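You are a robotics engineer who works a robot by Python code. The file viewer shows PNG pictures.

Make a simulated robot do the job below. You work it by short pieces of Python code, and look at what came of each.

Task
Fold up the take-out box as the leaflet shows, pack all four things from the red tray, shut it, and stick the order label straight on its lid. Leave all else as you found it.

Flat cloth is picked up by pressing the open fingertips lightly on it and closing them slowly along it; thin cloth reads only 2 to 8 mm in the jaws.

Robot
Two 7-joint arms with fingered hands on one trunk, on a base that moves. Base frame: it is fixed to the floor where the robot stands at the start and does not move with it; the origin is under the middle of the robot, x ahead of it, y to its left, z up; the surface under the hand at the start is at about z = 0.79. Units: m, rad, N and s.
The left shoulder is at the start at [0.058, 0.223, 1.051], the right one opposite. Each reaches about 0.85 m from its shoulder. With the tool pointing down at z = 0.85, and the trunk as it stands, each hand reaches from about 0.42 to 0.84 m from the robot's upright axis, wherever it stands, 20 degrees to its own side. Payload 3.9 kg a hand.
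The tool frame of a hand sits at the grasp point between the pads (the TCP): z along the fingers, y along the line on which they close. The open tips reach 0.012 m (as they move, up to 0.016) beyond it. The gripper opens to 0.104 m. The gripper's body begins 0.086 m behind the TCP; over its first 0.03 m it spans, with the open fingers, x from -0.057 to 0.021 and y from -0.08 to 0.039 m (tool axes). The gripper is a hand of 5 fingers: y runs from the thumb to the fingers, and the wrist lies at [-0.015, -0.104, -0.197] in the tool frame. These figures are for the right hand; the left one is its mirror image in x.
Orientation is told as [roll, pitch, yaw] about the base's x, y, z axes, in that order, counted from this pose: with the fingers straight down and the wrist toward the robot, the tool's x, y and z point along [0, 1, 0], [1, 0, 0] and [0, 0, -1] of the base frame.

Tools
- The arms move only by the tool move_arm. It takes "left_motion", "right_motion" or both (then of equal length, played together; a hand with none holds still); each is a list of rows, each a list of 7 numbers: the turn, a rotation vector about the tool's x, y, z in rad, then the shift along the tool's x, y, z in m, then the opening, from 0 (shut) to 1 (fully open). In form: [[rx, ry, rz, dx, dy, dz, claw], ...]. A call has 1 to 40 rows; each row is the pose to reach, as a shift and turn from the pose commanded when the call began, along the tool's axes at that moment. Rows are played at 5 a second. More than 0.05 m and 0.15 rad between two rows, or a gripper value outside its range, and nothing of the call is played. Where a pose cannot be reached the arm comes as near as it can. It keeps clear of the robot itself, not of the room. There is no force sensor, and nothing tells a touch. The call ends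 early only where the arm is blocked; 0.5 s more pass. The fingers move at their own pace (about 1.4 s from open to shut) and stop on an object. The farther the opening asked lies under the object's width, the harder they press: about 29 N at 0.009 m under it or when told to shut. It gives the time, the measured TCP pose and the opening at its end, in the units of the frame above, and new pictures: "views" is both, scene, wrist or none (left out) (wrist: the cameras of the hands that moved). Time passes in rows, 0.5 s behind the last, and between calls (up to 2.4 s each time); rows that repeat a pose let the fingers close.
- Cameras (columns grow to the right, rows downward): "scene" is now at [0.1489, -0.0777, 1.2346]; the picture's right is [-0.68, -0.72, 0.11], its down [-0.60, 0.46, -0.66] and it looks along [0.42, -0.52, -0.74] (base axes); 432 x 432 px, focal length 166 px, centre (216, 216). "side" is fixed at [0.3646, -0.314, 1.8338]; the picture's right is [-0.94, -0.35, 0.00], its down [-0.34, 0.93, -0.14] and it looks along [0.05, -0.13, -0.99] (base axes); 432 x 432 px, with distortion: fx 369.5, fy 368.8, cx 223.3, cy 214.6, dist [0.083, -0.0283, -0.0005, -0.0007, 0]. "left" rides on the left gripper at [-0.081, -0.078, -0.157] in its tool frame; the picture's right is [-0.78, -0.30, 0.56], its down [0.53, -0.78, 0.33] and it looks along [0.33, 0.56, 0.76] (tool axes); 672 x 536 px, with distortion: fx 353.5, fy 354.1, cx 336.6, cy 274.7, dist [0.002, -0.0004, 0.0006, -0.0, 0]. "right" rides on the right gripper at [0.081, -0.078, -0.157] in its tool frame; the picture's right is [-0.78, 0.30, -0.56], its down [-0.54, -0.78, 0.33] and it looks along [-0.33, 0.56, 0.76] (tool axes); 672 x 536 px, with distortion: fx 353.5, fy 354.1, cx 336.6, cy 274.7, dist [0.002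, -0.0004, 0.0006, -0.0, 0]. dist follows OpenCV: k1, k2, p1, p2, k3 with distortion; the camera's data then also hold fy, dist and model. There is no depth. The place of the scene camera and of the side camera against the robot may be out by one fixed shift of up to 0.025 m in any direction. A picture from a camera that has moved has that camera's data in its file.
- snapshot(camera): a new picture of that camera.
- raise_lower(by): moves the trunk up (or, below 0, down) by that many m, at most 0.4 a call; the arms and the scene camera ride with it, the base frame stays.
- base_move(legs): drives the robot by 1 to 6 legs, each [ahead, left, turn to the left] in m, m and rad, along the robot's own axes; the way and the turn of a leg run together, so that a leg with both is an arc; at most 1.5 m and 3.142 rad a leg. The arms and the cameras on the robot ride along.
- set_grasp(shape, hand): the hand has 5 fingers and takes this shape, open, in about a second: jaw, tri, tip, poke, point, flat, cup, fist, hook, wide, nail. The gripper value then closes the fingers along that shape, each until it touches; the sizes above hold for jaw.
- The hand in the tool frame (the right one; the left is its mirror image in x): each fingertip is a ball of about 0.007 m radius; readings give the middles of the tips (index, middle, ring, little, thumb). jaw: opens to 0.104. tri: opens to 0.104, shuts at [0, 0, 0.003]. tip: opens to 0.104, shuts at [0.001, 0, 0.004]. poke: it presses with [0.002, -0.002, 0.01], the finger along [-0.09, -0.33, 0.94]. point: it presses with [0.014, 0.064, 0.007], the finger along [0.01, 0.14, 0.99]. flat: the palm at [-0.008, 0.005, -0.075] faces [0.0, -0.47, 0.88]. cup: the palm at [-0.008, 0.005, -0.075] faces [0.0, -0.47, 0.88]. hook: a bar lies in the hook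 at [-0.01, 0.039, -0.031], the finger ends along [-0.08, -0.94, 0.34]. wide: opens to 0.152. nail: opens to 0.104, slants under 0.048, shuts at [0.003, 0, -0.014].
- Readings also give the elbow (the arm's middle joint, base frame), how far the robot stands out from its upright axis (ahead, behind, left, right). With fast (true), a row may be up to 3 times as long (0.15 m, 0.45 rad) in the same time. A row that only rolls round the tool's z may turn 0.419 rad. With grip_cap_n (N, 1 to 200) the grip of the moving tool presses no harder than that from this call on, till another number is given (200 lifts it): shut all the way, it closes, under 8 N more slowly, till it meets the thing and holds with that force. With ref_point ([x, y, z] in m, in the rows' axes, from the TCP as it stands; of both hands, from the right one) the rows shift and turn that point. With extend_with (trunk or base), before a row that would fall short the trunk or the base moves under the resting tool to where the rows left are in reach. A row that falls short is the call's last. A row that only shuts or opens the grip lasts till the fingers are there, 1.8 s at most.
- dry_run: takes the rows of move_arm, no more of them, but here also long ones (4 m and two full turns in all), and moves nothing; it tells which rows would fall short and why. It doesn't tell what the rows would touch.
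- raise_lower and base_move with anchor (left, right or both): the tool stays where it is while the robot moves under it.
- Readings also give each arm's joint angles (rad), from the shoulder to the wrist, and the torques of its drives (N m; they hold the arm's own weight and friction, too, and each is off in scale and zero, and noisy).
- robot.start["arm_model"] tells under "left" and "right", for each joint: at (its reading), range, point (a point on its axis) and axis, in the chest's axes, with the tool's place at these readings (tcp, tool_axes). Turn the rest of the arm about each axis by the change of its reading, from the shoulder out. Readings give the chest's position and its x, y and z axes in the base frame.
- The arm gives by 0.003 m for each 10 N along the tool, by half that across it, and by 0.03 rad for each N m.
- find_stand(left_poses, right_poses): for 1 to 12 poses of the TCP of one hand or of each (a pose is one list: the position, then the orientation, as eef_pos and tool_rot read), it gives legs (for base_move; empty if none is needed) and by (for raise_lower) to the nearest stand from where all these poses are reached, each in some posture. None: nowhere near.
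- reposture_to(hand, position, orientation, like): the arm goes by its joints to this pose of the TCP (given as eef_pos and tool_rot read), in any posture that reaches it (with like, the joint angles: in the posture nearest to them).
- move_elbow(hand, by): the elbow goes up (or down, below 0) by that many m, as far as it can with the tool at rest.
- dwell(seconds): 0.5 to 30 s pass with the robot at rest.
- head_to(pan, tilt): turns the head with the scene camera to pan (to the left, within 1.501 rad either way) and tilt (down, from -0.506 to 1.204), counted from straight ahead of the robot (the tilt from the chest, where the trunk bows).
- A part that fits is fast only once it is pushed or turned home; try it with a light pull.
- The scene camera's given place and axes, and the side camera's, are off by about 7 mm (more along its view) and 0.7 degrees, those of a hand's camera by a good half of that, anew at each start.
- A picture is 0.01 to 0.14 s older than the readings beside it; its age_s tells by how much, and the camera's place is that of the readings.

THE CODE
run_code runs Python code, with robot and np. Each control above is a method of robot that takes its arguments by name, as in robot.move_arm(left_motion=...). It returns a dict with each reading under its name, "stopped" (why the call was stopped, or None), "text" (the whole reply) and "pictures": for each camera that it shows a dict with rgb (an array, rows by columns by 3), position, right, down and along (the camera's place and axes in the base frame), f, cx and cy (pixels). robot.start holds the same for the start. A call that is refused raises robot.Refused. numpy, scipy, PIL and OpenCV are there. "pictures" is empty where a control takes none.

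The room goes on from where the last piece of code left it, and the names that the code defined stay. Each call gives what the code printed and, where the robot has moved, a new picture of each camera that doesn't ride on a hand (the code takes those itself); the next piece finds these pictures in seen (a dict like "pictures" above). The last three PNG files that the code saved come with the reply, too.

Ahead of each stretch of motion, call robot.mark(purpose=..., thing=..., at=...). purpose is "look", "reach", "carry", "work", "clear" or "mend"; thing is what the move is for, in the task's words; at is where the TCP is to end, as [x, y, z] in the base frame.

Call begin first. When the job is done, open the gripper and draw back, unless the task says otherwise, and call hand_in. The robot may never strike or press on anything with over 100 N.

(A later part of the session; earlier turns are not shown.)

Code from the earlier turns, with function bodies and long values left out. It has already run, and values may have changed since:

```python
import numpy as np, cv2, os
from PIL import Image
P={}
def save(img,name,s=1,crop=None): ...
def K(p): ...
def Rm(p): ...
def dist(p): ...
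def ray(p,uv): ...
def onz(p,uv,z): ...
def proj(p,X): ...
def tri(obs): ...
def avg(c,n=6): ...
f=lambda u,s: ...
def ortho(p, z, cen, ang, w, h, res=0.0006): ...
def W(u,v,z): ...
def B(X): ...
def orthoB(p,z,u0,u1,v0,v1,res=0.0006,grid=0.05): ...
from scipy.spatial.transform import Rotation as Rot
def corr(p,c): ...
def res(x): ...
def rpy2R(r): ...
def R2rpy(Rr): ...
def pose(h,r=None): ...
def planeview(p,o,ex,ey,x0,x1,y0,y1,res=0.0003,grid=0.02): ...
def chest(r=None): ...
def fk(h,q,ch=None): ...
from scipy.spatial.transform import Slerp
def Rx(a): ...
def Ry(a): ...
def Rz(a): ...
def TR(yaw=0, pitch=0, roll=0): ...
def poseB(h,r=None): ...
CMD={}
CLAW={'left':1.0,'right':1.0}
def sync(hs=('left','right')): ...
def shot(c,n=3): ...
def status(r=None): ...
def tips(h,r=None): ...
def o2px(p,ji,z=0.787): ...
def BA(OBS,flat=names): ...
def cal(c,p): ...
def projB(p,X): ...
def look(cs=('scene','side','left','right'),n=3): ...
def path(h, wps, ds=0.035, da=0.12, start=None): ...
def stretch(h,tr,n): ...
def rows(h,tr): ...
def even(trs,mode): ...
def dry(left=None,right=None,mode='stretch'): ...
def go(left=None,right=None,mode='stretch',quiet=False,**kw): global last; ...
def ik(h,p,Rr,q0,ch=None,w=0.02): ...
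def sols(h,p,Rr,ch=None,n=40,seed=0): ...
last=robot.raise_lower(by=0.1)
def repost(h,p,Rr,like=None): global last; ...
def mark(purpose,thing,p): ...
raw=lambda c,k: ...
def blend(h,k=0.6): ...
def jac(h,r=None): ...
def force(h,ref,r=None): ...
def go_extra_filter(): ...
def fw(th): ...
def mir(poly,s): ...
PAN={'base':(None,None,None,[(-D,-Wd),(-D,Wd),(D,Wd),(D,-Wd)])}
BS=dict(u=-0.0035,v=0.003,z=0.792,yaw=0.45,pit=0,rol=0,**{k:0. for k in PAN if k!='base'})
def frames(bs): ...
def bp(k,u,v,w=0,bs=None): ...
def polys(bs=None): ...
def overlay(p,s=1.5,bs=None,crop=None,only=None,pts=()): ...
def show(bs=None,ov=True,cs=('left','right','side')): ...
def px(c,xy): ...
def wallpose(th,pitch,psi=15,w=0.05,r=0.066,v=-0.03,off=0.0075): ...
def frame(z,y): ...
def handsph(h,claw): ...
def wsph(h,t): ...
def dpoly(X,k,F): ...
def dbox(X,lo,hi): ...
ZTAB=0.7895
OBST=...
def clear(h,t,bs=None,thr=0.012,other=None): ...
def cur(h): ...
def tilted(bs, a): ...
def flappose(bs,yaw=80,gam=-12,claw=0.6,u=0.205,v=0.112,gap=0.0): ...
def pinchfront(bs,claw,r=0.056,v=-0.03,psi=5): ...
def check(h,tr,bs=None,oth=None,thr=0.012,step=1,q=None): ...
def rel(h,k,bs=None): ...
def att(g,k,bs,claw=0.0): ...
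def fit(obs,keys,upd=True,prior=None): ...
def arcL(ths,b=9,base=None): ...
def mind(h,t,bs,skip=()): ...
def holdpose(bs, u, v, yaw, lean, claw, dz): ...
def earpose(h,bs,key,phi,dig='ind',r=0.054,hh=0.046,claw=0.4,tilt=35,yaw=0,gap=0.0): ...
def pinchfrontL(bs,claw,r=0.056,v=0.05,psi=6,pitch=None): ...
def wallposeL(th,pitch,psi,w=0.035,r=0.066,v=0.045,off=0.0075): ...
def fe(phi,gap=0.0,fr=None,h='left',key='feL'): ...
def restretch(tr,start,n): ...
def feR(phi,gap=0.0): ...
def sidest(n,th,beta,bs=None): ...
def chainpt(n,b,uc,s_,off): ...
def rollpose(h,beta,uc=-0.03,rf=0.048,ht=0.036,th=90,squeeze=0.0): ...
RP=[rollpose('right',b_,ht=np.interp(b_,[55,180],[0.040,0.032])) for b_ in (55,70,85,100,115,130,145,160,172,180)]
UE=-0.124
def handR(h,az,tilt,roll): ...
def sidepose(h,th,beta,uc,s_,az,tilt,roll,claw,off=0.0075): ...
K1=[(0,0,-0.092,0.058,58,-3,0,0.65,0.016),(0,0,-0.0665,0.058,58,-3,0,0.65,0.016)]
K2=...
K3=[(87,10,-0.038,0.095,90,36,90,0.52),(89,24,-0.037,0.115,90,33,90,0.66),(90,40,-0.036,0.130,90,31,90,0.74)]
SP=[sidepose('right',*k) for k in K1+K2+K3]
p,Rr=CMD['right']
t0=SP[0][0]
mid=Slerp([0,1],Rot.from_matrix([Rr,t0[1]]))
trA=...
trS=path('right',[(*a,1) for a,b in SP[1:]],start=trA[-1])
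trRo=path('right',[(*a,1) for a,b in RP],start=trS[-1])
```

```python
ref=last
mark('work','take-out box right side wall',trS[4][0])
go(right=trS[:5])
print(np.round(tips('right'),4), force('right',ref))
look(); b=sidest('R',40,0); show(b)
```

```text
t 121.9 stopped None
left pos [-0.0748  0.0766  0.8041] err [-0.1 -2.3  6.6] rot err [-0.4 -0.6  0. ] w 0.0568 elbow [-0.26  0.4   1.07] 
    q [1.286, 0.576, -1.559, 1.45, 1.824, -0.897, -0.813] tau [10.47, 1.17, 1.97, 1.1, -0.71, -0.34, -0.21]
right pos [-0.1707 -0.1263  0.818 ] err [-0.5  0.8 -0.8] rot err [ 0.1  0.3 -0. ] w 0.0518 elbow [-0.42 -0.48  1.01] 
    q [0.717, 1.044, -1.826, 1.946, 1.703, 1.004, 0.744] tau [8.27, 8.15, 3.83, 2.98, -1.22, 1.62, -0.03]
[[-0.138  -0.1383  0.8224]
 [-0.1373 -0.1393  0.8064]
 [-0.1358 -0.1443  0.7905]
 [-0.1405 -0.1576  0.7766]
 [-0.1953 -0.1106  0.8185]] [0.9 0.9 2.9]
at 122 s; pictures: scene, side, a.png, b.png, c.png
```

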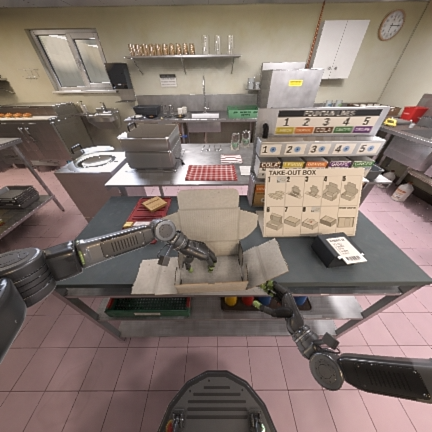

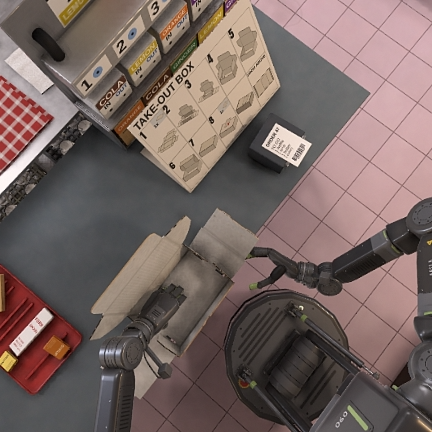

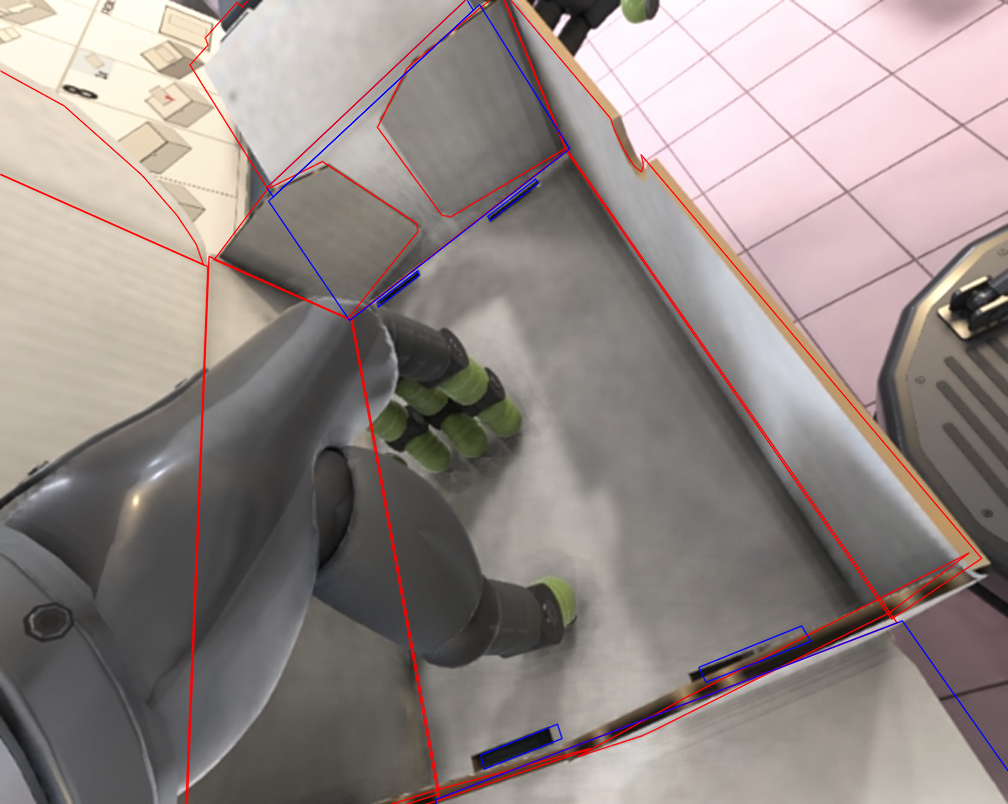

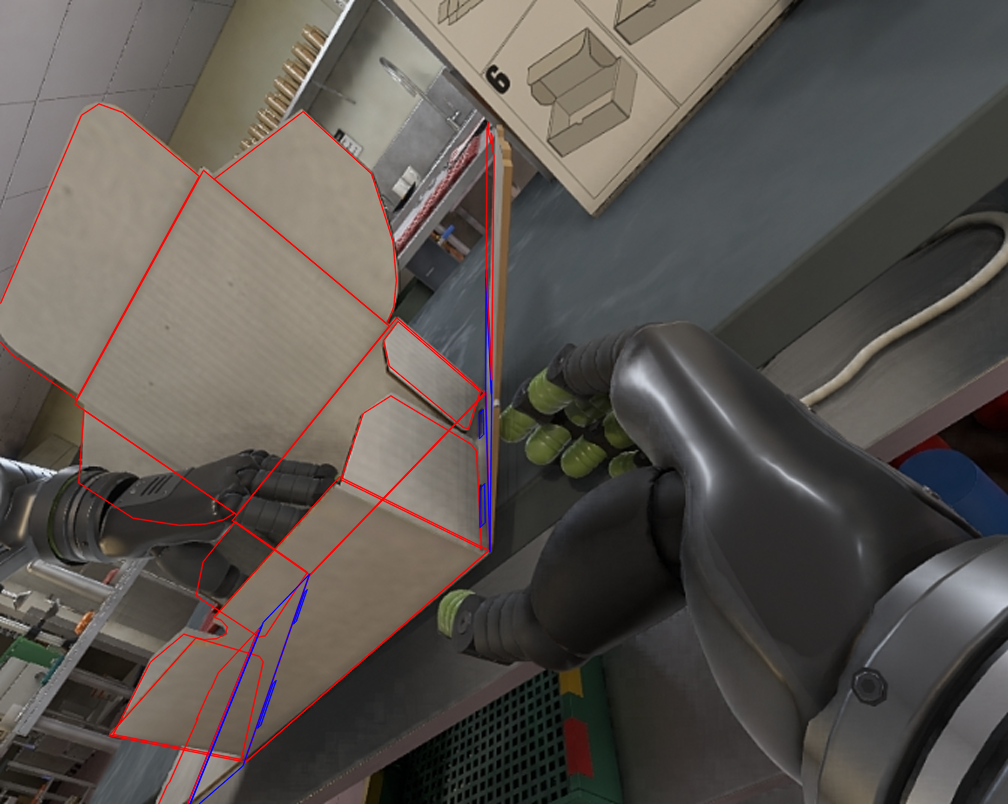

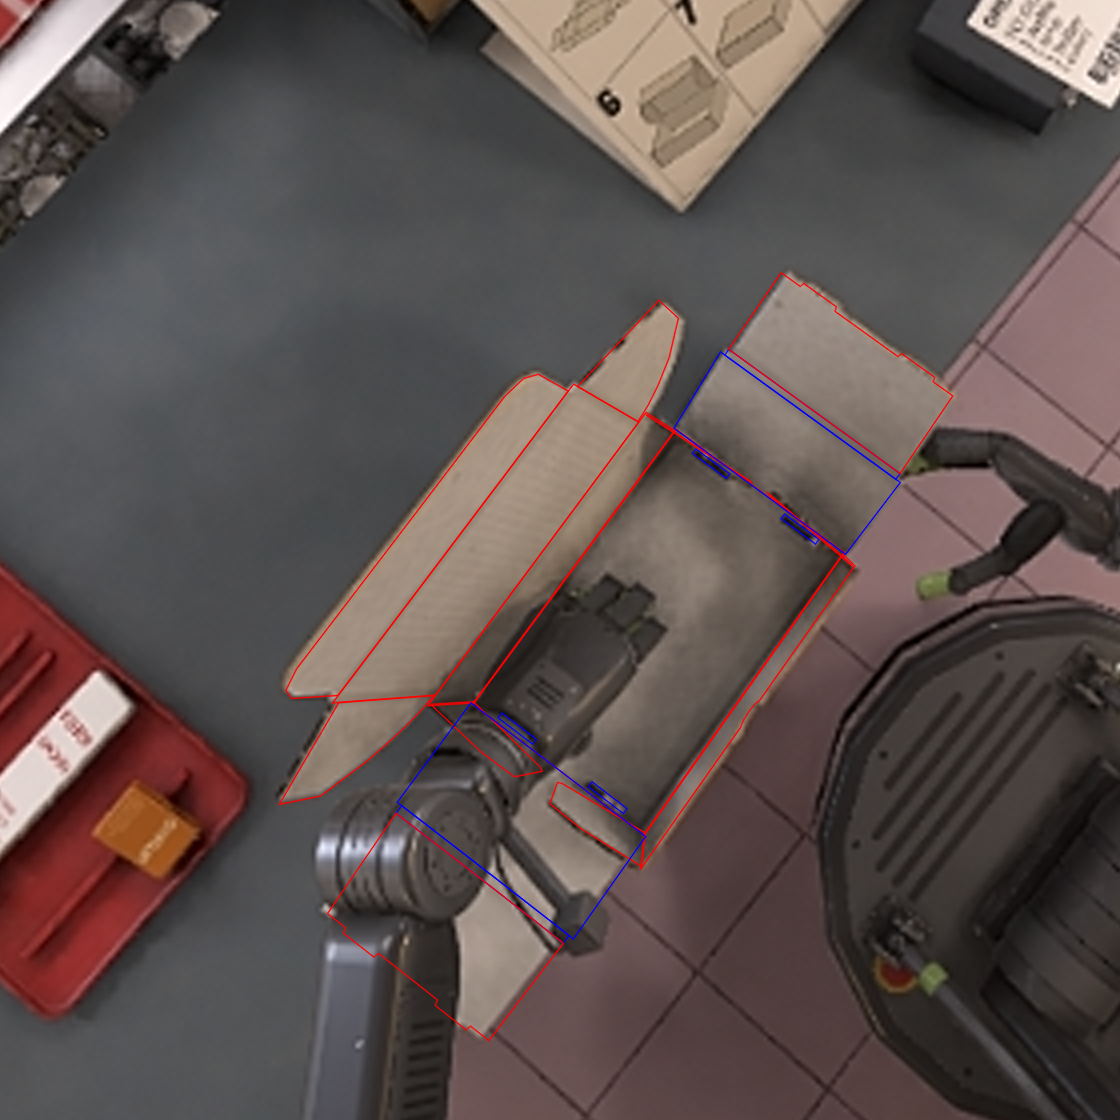

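```python
mark('work','take-out box right side wall',trS[20][0])
go(right=trS[5:21])
print(np.round(tips('right'),4), force('right',ref))
look(); b=sidest('R',85,0); show(b)
```

```text
t 125.9 stopped None
left pos [-0.0745  0.0767  0.8041] err [ 0.2 -2.2  6.6] rot err [-0.4 -0.6  0. ] w 0.0568 elbow [-0.26  0.4   1.07] 
    q [1.286, 0.576, -1.56, 1.45, 1.824, -0.899, -0.813] tau [10.11, 0.88, 1.96, 0.43, -0.89, -0.18, -0.27]
right pos [-0.1046 -0.1193  0.8465] err [ 0.   0.5 -0.1] rot err [ 0.2 -0.1  0.1] w 0.0401 elbow [-0.29 -0.42  1.08] 
    q [1.314, 0.778, -2.025, 1.192, 0.29, 1.278, 0.829] tau [15.6, 2.9, 4.88, 0.28, 0.93, 1.06, 0.0]
[[-0.1122 -0.1001  0.8667]
 [-0.0951 -0.1001  0.8653]
 [-0.0782 -0.1009  0.8693]
 [-0.0634 -0.1089  0.8778]
 [-0.1034 -0.1332  0.8221]] [6.6 2.7 5.1]
at 126 s; pictures: scene, side, a.png, b.png, c.png
```

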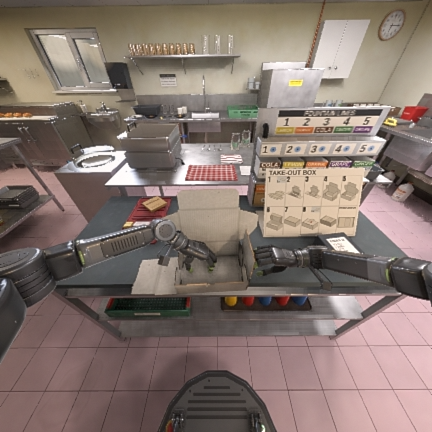

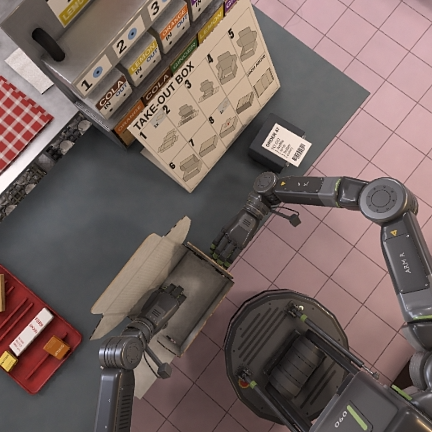

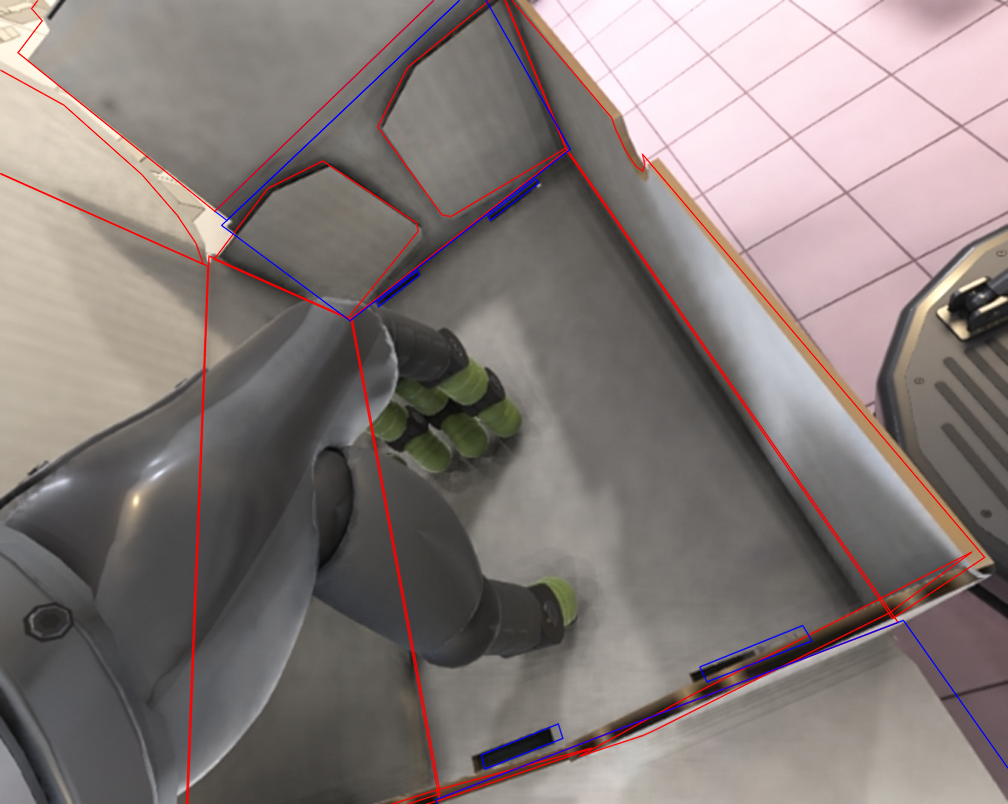

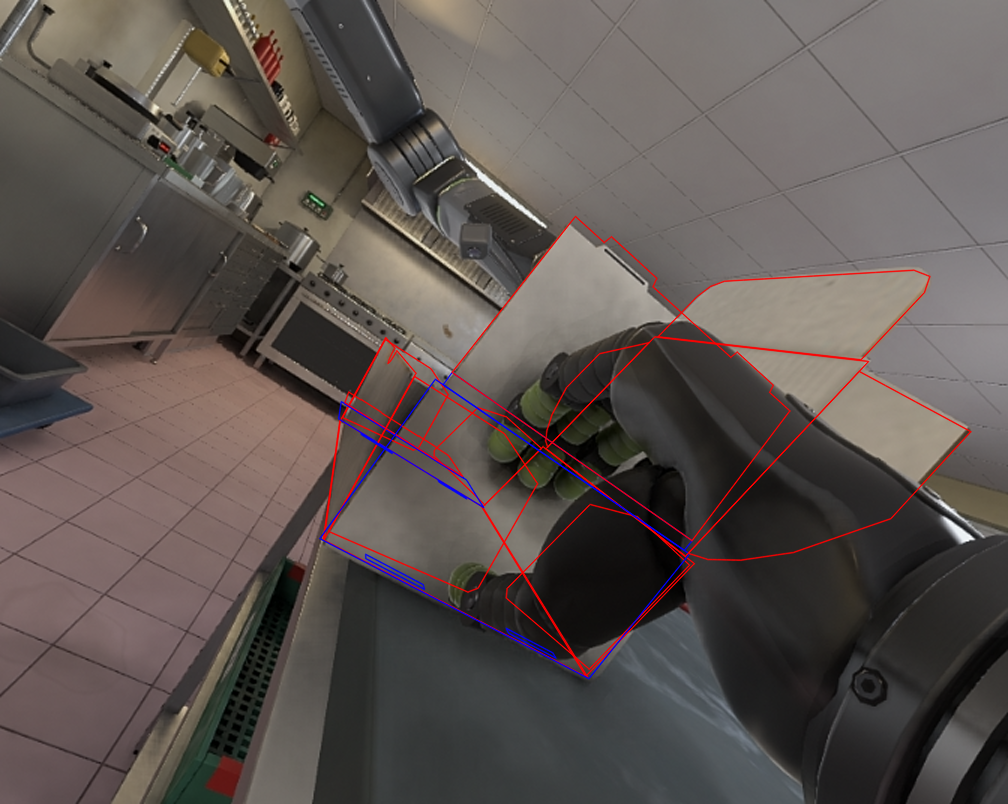

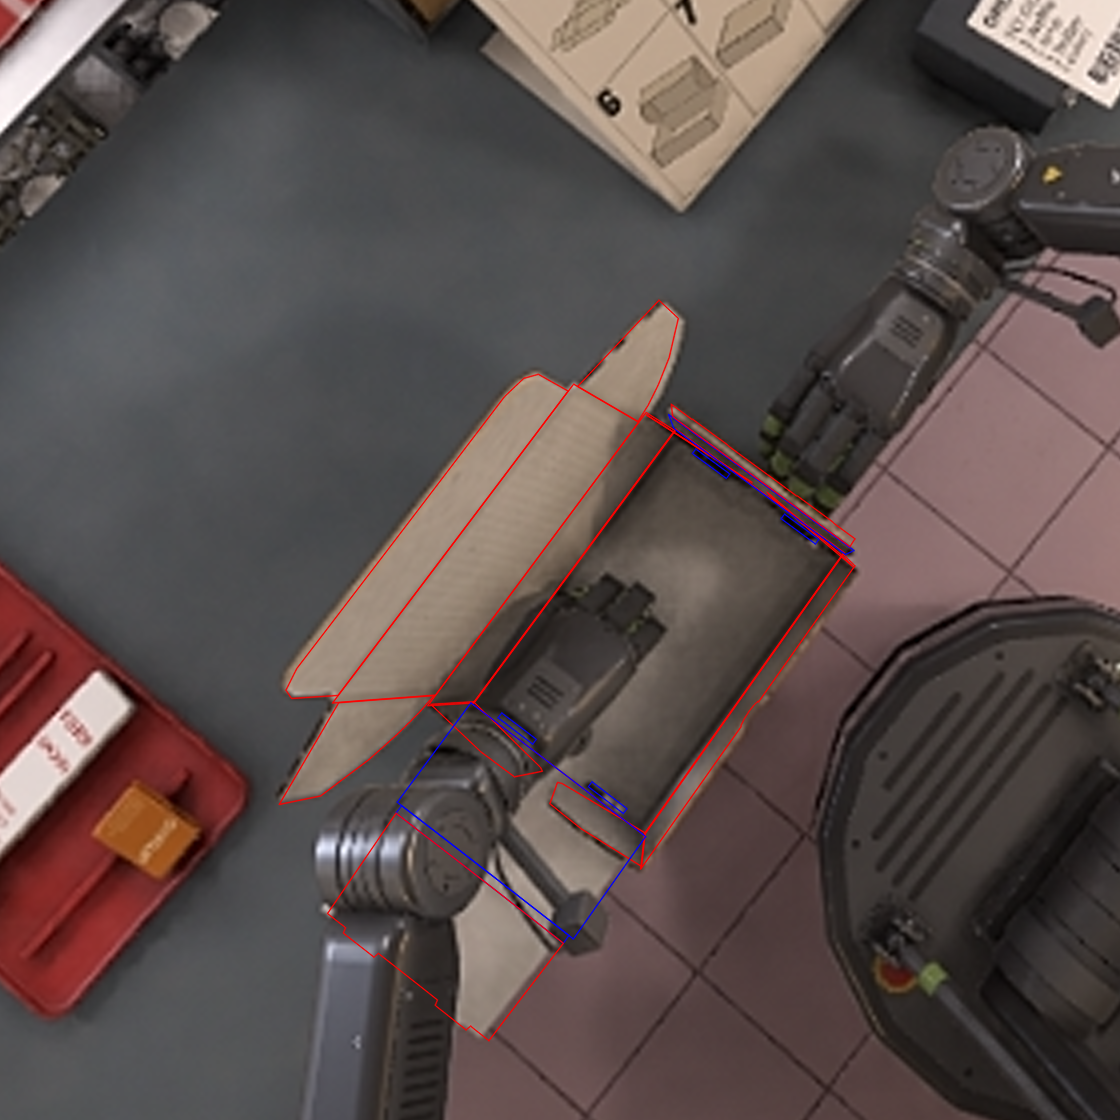

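```python
ref=last
mark('work','take-out box right inner wall',trS[-1][0])
go(right=trS[21:])
print(np.round(tips('right'),4), force('right',ref))
look(); b=sidest('R',90,40); show(b)
```

```text
t 127.0 stopped None
left pos [-0.0735  0.0772  0.8036] err [ 1.2 -1.7  6.1] rot err [-0.5 -0.6  0. ] w 0.0568 elbow [-0.25  0.4   1.07] 
    q [1.292, 0.578, -1.559, 1.457, 1.824, -0.901, -0.806] tau [10.81, 0.76, 1.85, 0.52, -0.94, -0.26, -0.24]
right pos [-0.1028 -0.0873  0.8808] err [-1.1  0.8  0.5] rot err [ 0.  -0.  -0.2] w 0.0816 elbow [-0.29 -0.42  1.08] 
    q [1.34, 0.764, -2.009, 1.267, 0.379, 1.258, 0.819] tau [14.91, 0.91, 5.16, 0.68, 0.86, 0.88, 0.05]
[[-0.1104 -0.059   0.9214]
 [-0.094  -0.0566  0.9266]
 [-0.0772 -0.0627  0.9193]
 [-0.061  -0.0728  0.925 ]
 [-0.101  -0.1081  0.8395]] [ 0.1  3.2 -0.9]
at 127 s; pictures: scene, side, a.png, b.png, c.png
```

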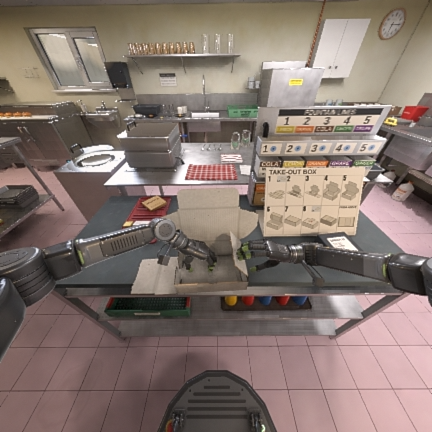

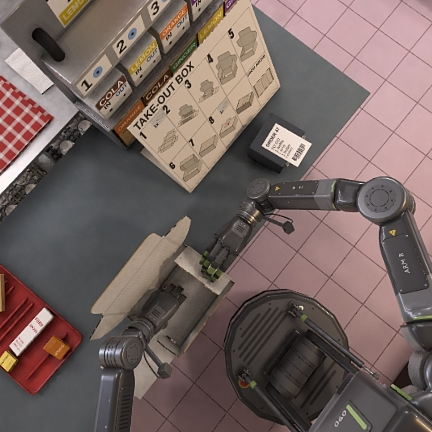

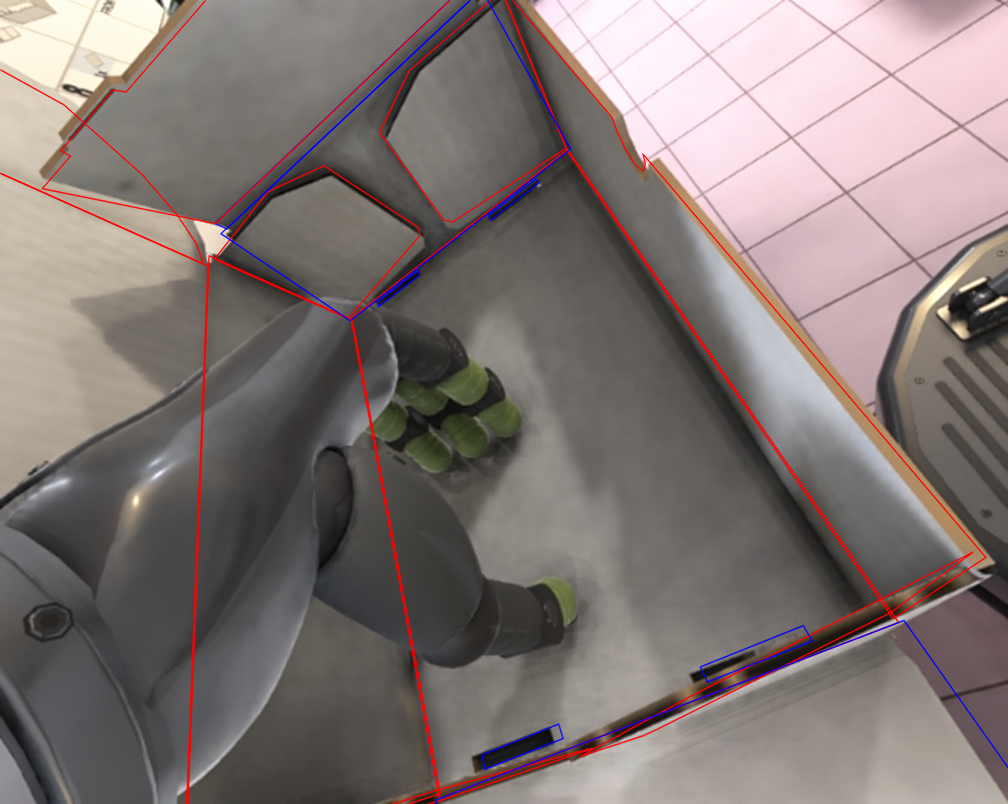

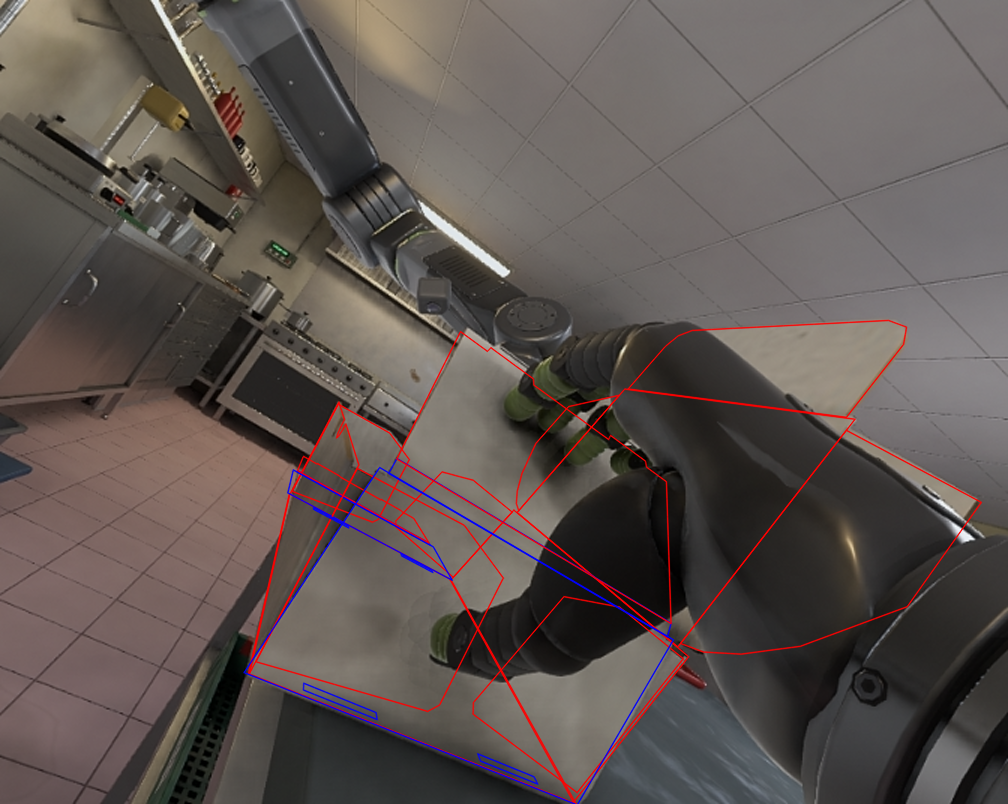

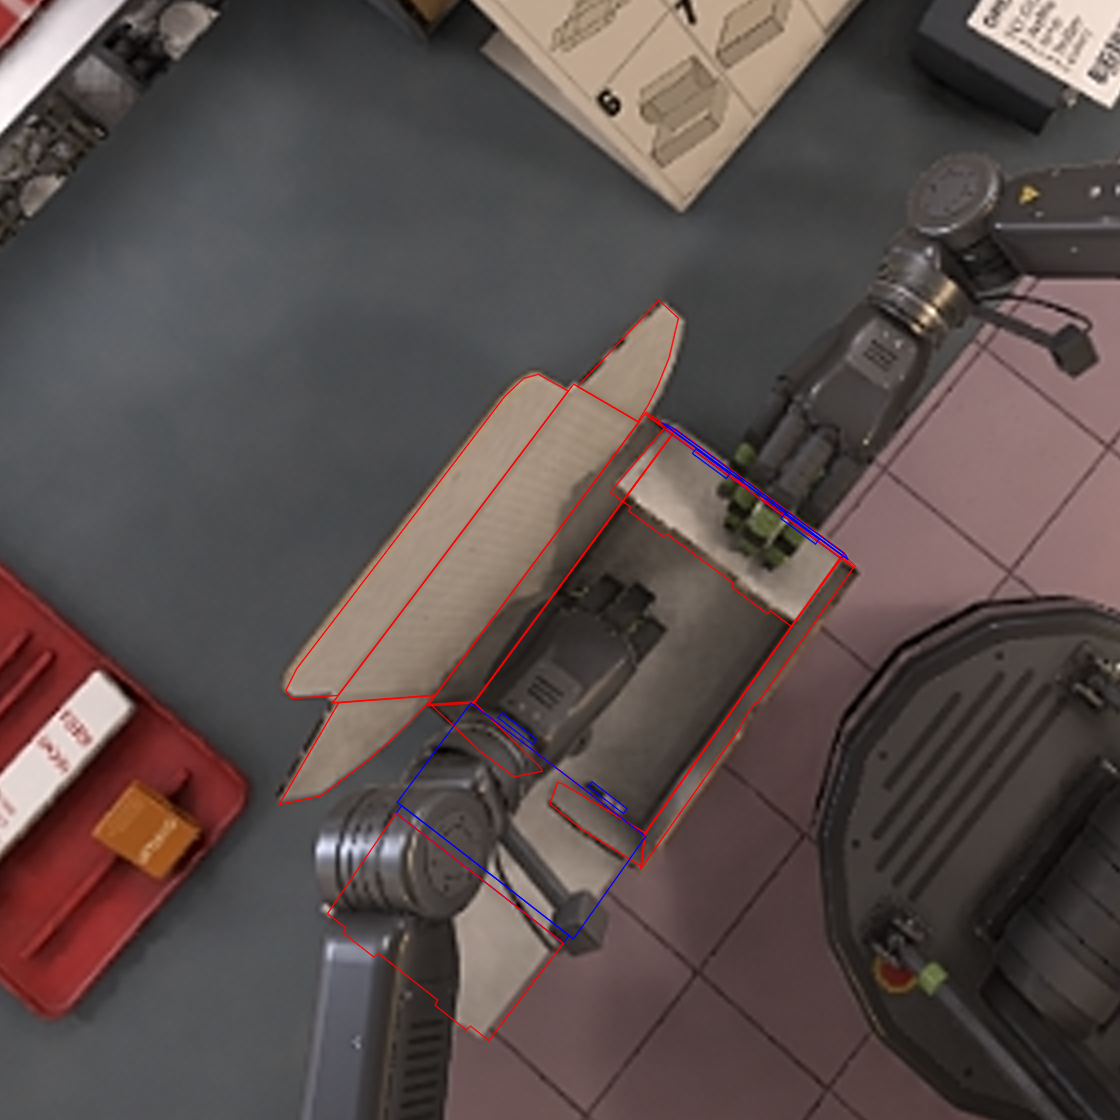

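```python
print([round(s[1]['inR']*2) for s in RP])
ref=last
mark('work','take-out box right inner wall',trRo[5][0])
go(right=trRo[:6])
print(np.round(tips('right'),4), force('right',ref))
look(); b=RP[5][1]; show(b)
```

```text
[55, 70, 85, 100, 115, 130, 145, 160, 172, 180]
t 128.8 stopped None
left pos [-0.0737  0.0775  0.8049] err [ 1.  -1.4  7.4] rot err [-0.4 -0.7  0. ] w 0.0568 elbow [-0.26  0.4   1.07] 
    q [1.286, 0.576, -1.56, 1.449, 1.824, -0.899, -0.812] tau [10.42, 0.72, 1.83, 1.07, -0.74, -0.24, -0.23]
right pos [-0.102  -0.0664  0.8415] err [ 1.1  0.4 -0.4] rot err [ 0.3  0.1 -0. ] w 0.0535 elbow [-0.26 -0.4   1.17] 
    q [1.698, 0.677, -2.274, 1.541, 0.016, 0.691, 1.173] tau [15.3, -1.6, 4.28, -0.21, 0.24, 0.04, -0.01]
[[-0.1102 -0.0331  0.8512]
 [-0.0941 -0.0283  0.8524]
 [-0.0767 -0.032   0.8546]
 [-0.0615 -0.0336  0.8664]
 [-0.1005 -0.0913  0.8277]] [ 2.6  2.1 -5.3]
at 129 s; pictures: scene, side, a.png, b.png, c.png
```

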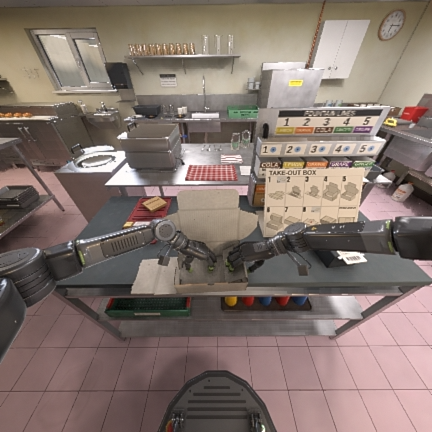

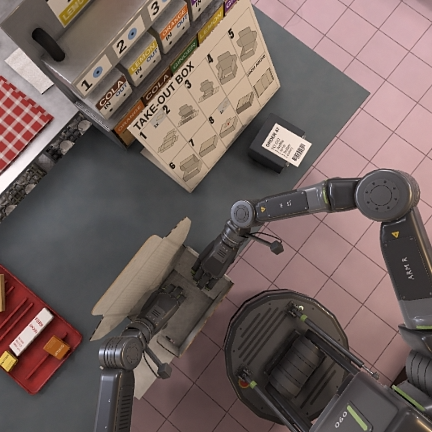

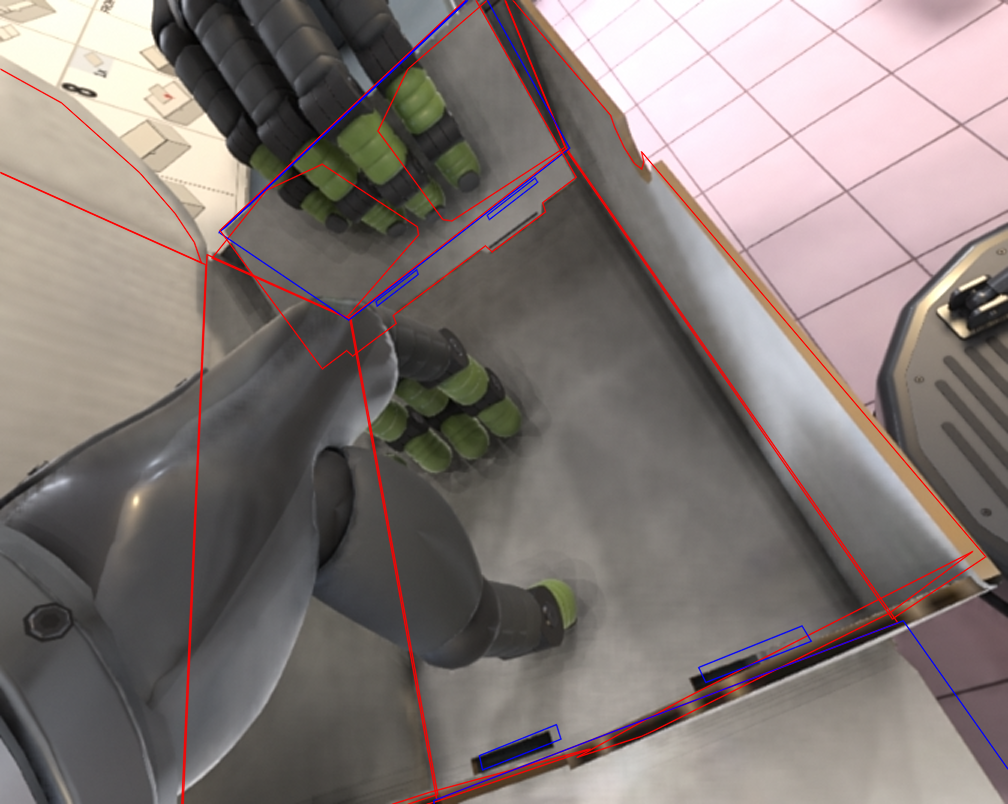

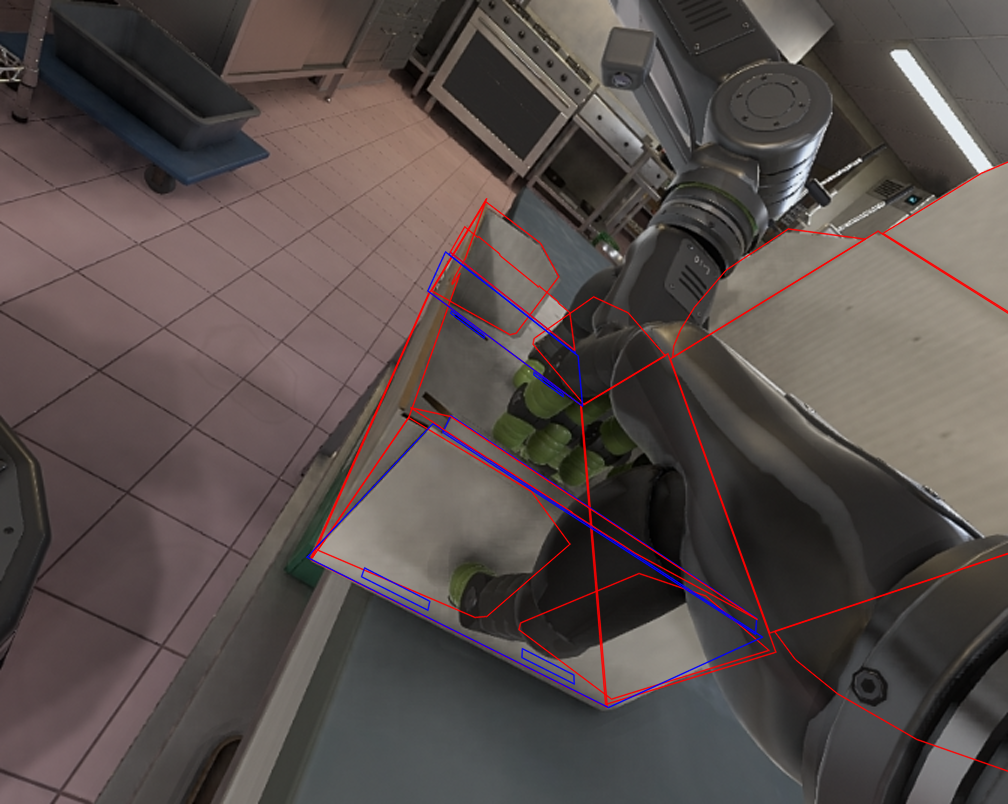

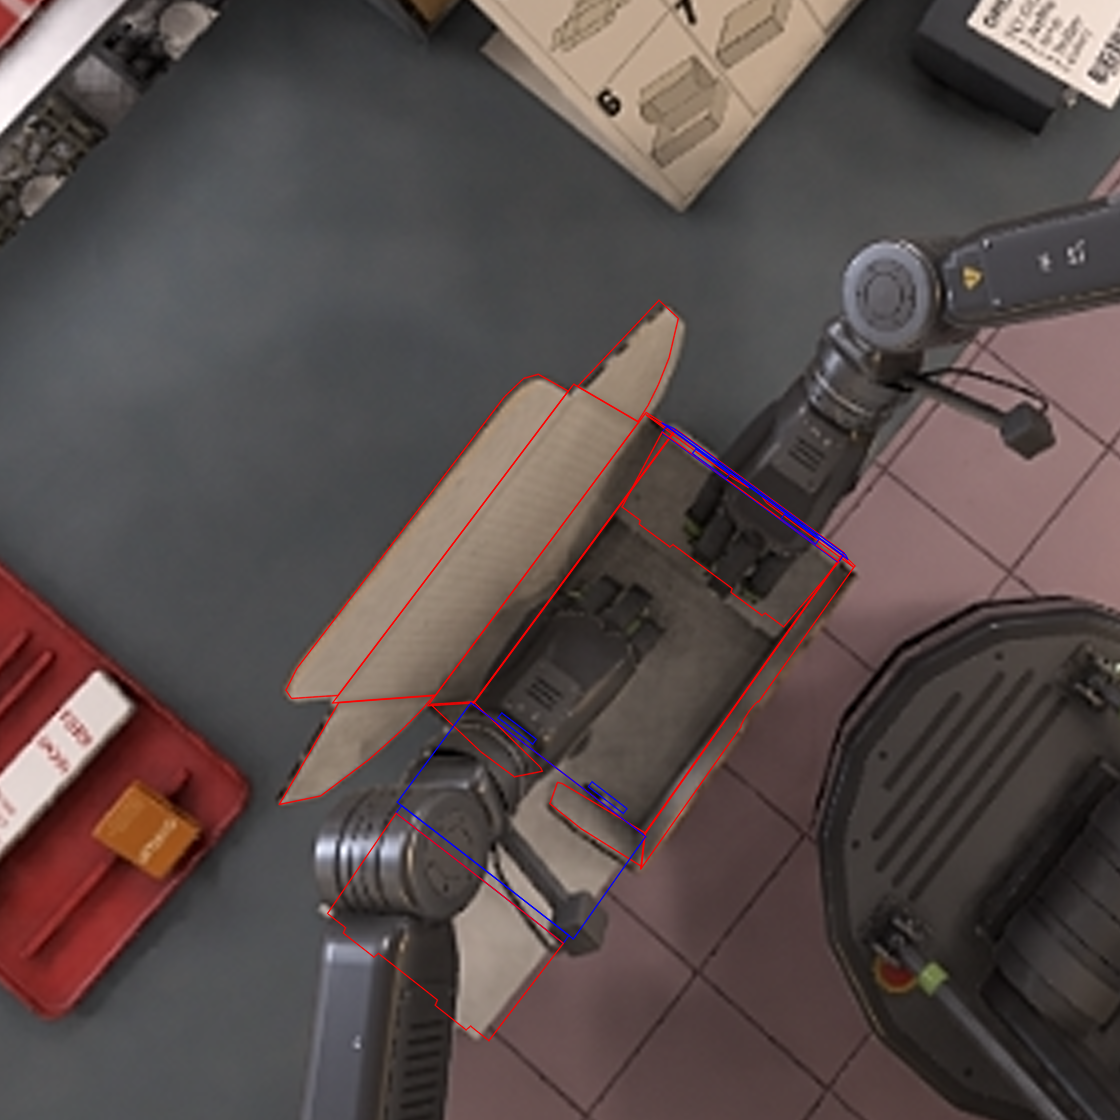

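```python
ref=last
mark('work','take-out box right inner wall',trRo[-1][0])
tr=trRo[6:]+[(trRo[-1][0],trRo[-1][1],0.03)]
go(right=tr)
print(np.round(tips('right'),4), force('right',ref))
look(); b=RP[-1][1]; show(b,ov=False)
```

```text
t 135.1 stopped None
left pos [-0.0737  0.078   0.8043] err [ 1.  -0.9  6.8] rot err [-0.6 -0.8  0.2] w 0.0568 elbow [-0.25  0.41  1.06] 
    q [1.299, 0.581, -1.559, 1.463, 1.822, -0.902, -0.801] tau [10.4, 0.75, 2.03, 1.37, -0.57, -0.44, -0.18]
right pos [-0.1026 -0.0742  0.836 ] err [-0.5  7.8  8.7] rot err [ 1.4 -0.1  0.2] w 0.0481 elbow [-0.24 -0.36  1.22] 
    q [1.902, 0.532, -2.412, 1.637, -0.382, 0.543, 1.67] tau [10.08, 2.0, -2.41, -1.89, -1.89, 0.1, -0.15]
[[-0.1115 -0.0373  0.8322]
 [-0.0945 -0.0356  0.8328]
 [-0.078  -0.0392  0.8371]
 [-0.0636 -0.0399  0.8488]
 [-0.1004 -0.095   0.8335]] [  1.5  -9.8 -12.4]
at 138 s; pictures: scene, side, a.png, b.png, c.png
```

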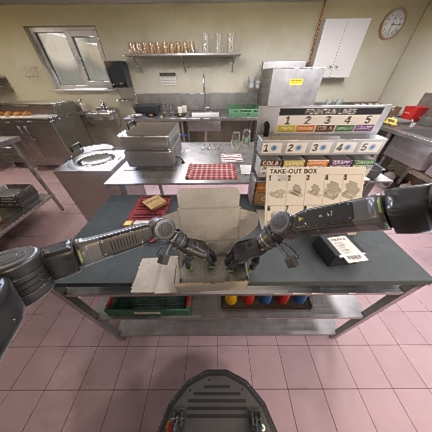

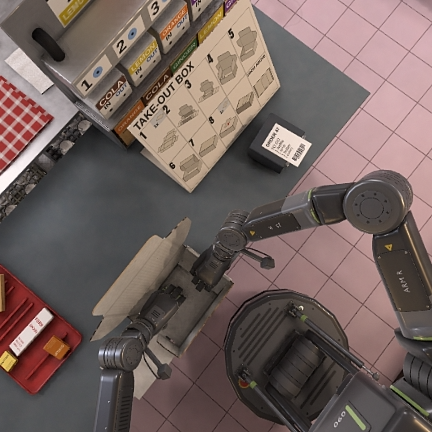

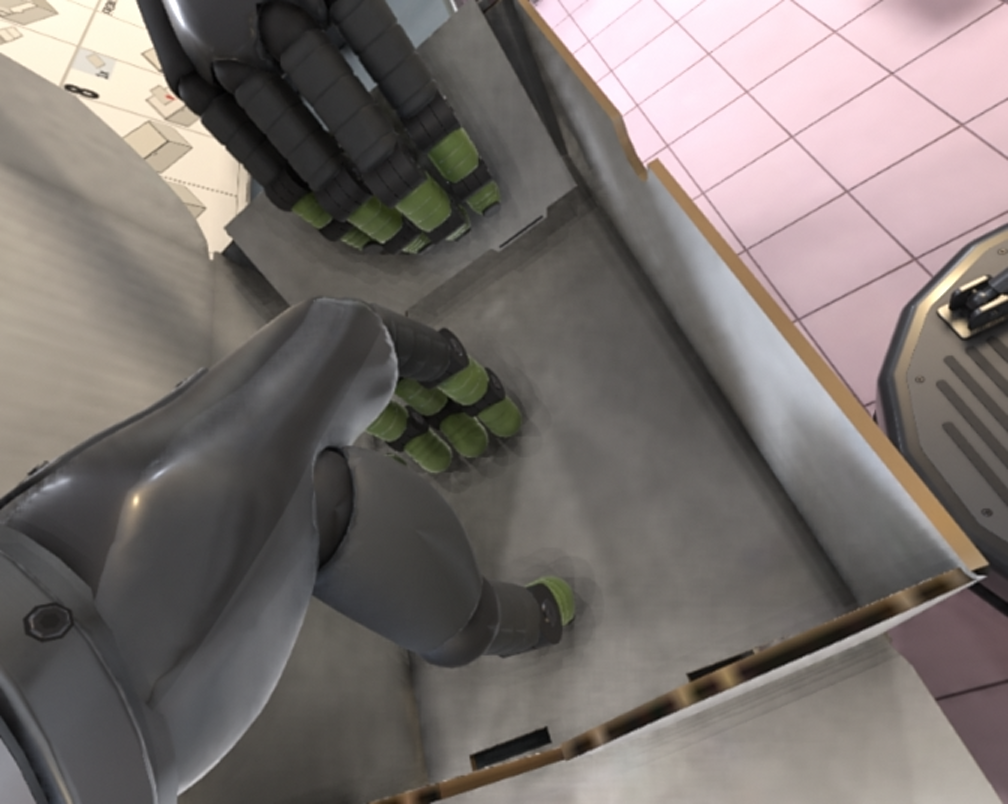

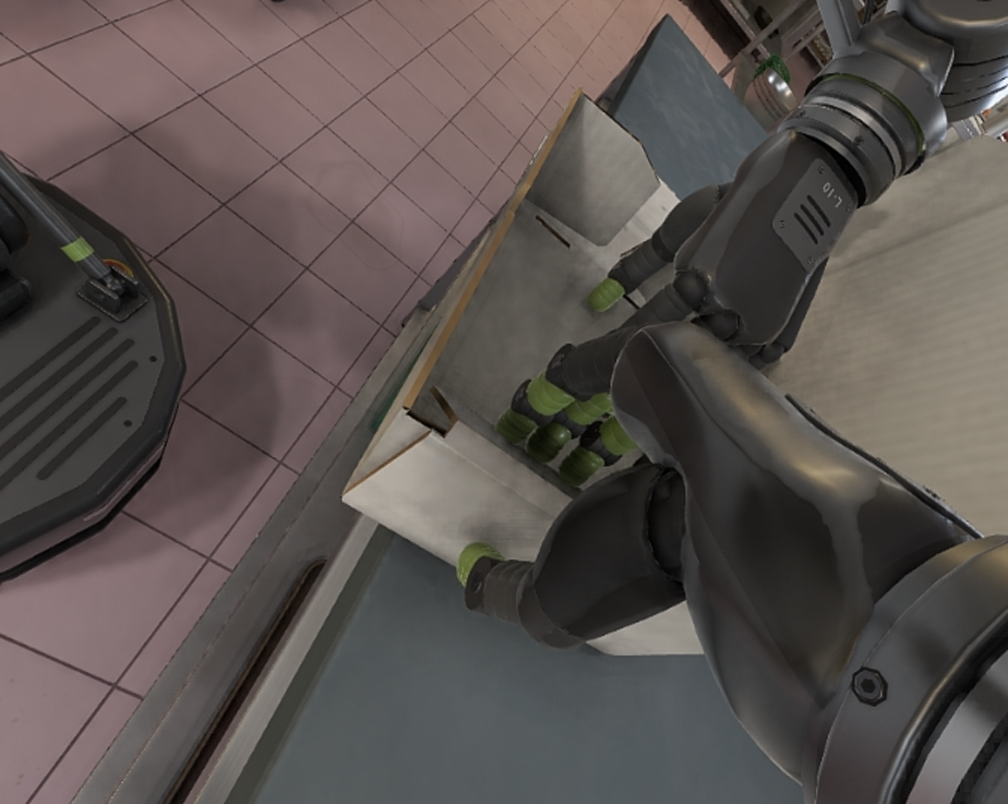

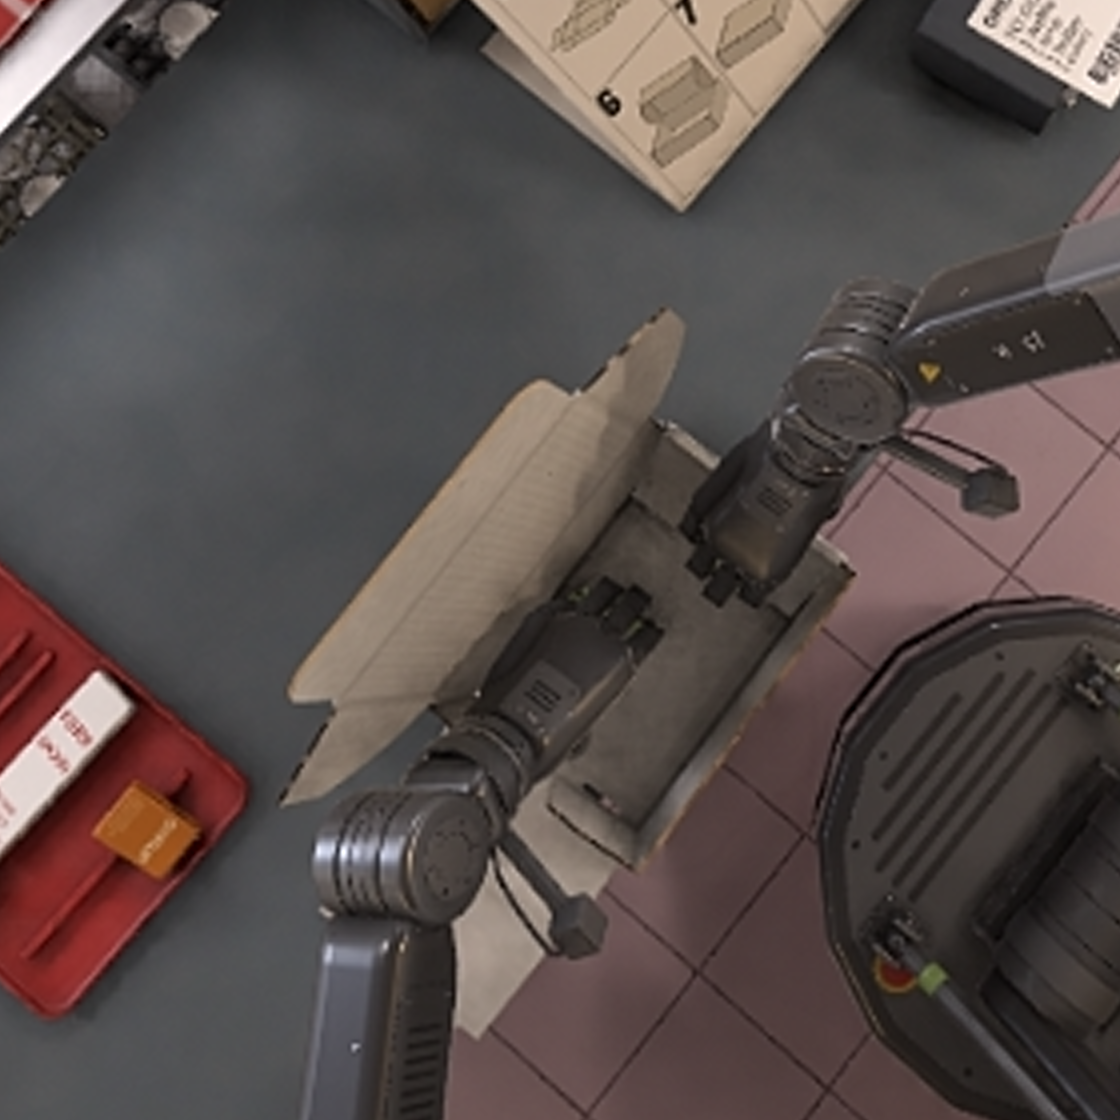

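```python
look(n=6)
def crop(c,box,s,name,bs=None,only=None):
    Image.fromarray(overlay(P[c],s,bs or BS,box,only=only if (bs or only) else ['none'])).save(name)
crop('left',(130,0,430,240),4,'a.png')
crop('right',(200,220,420,440),5,'b.png')
crop('side',(160,225,250,310),12,'c.png')
```

```text
at 146 s; pictures: a.png, b.png, c.png
```

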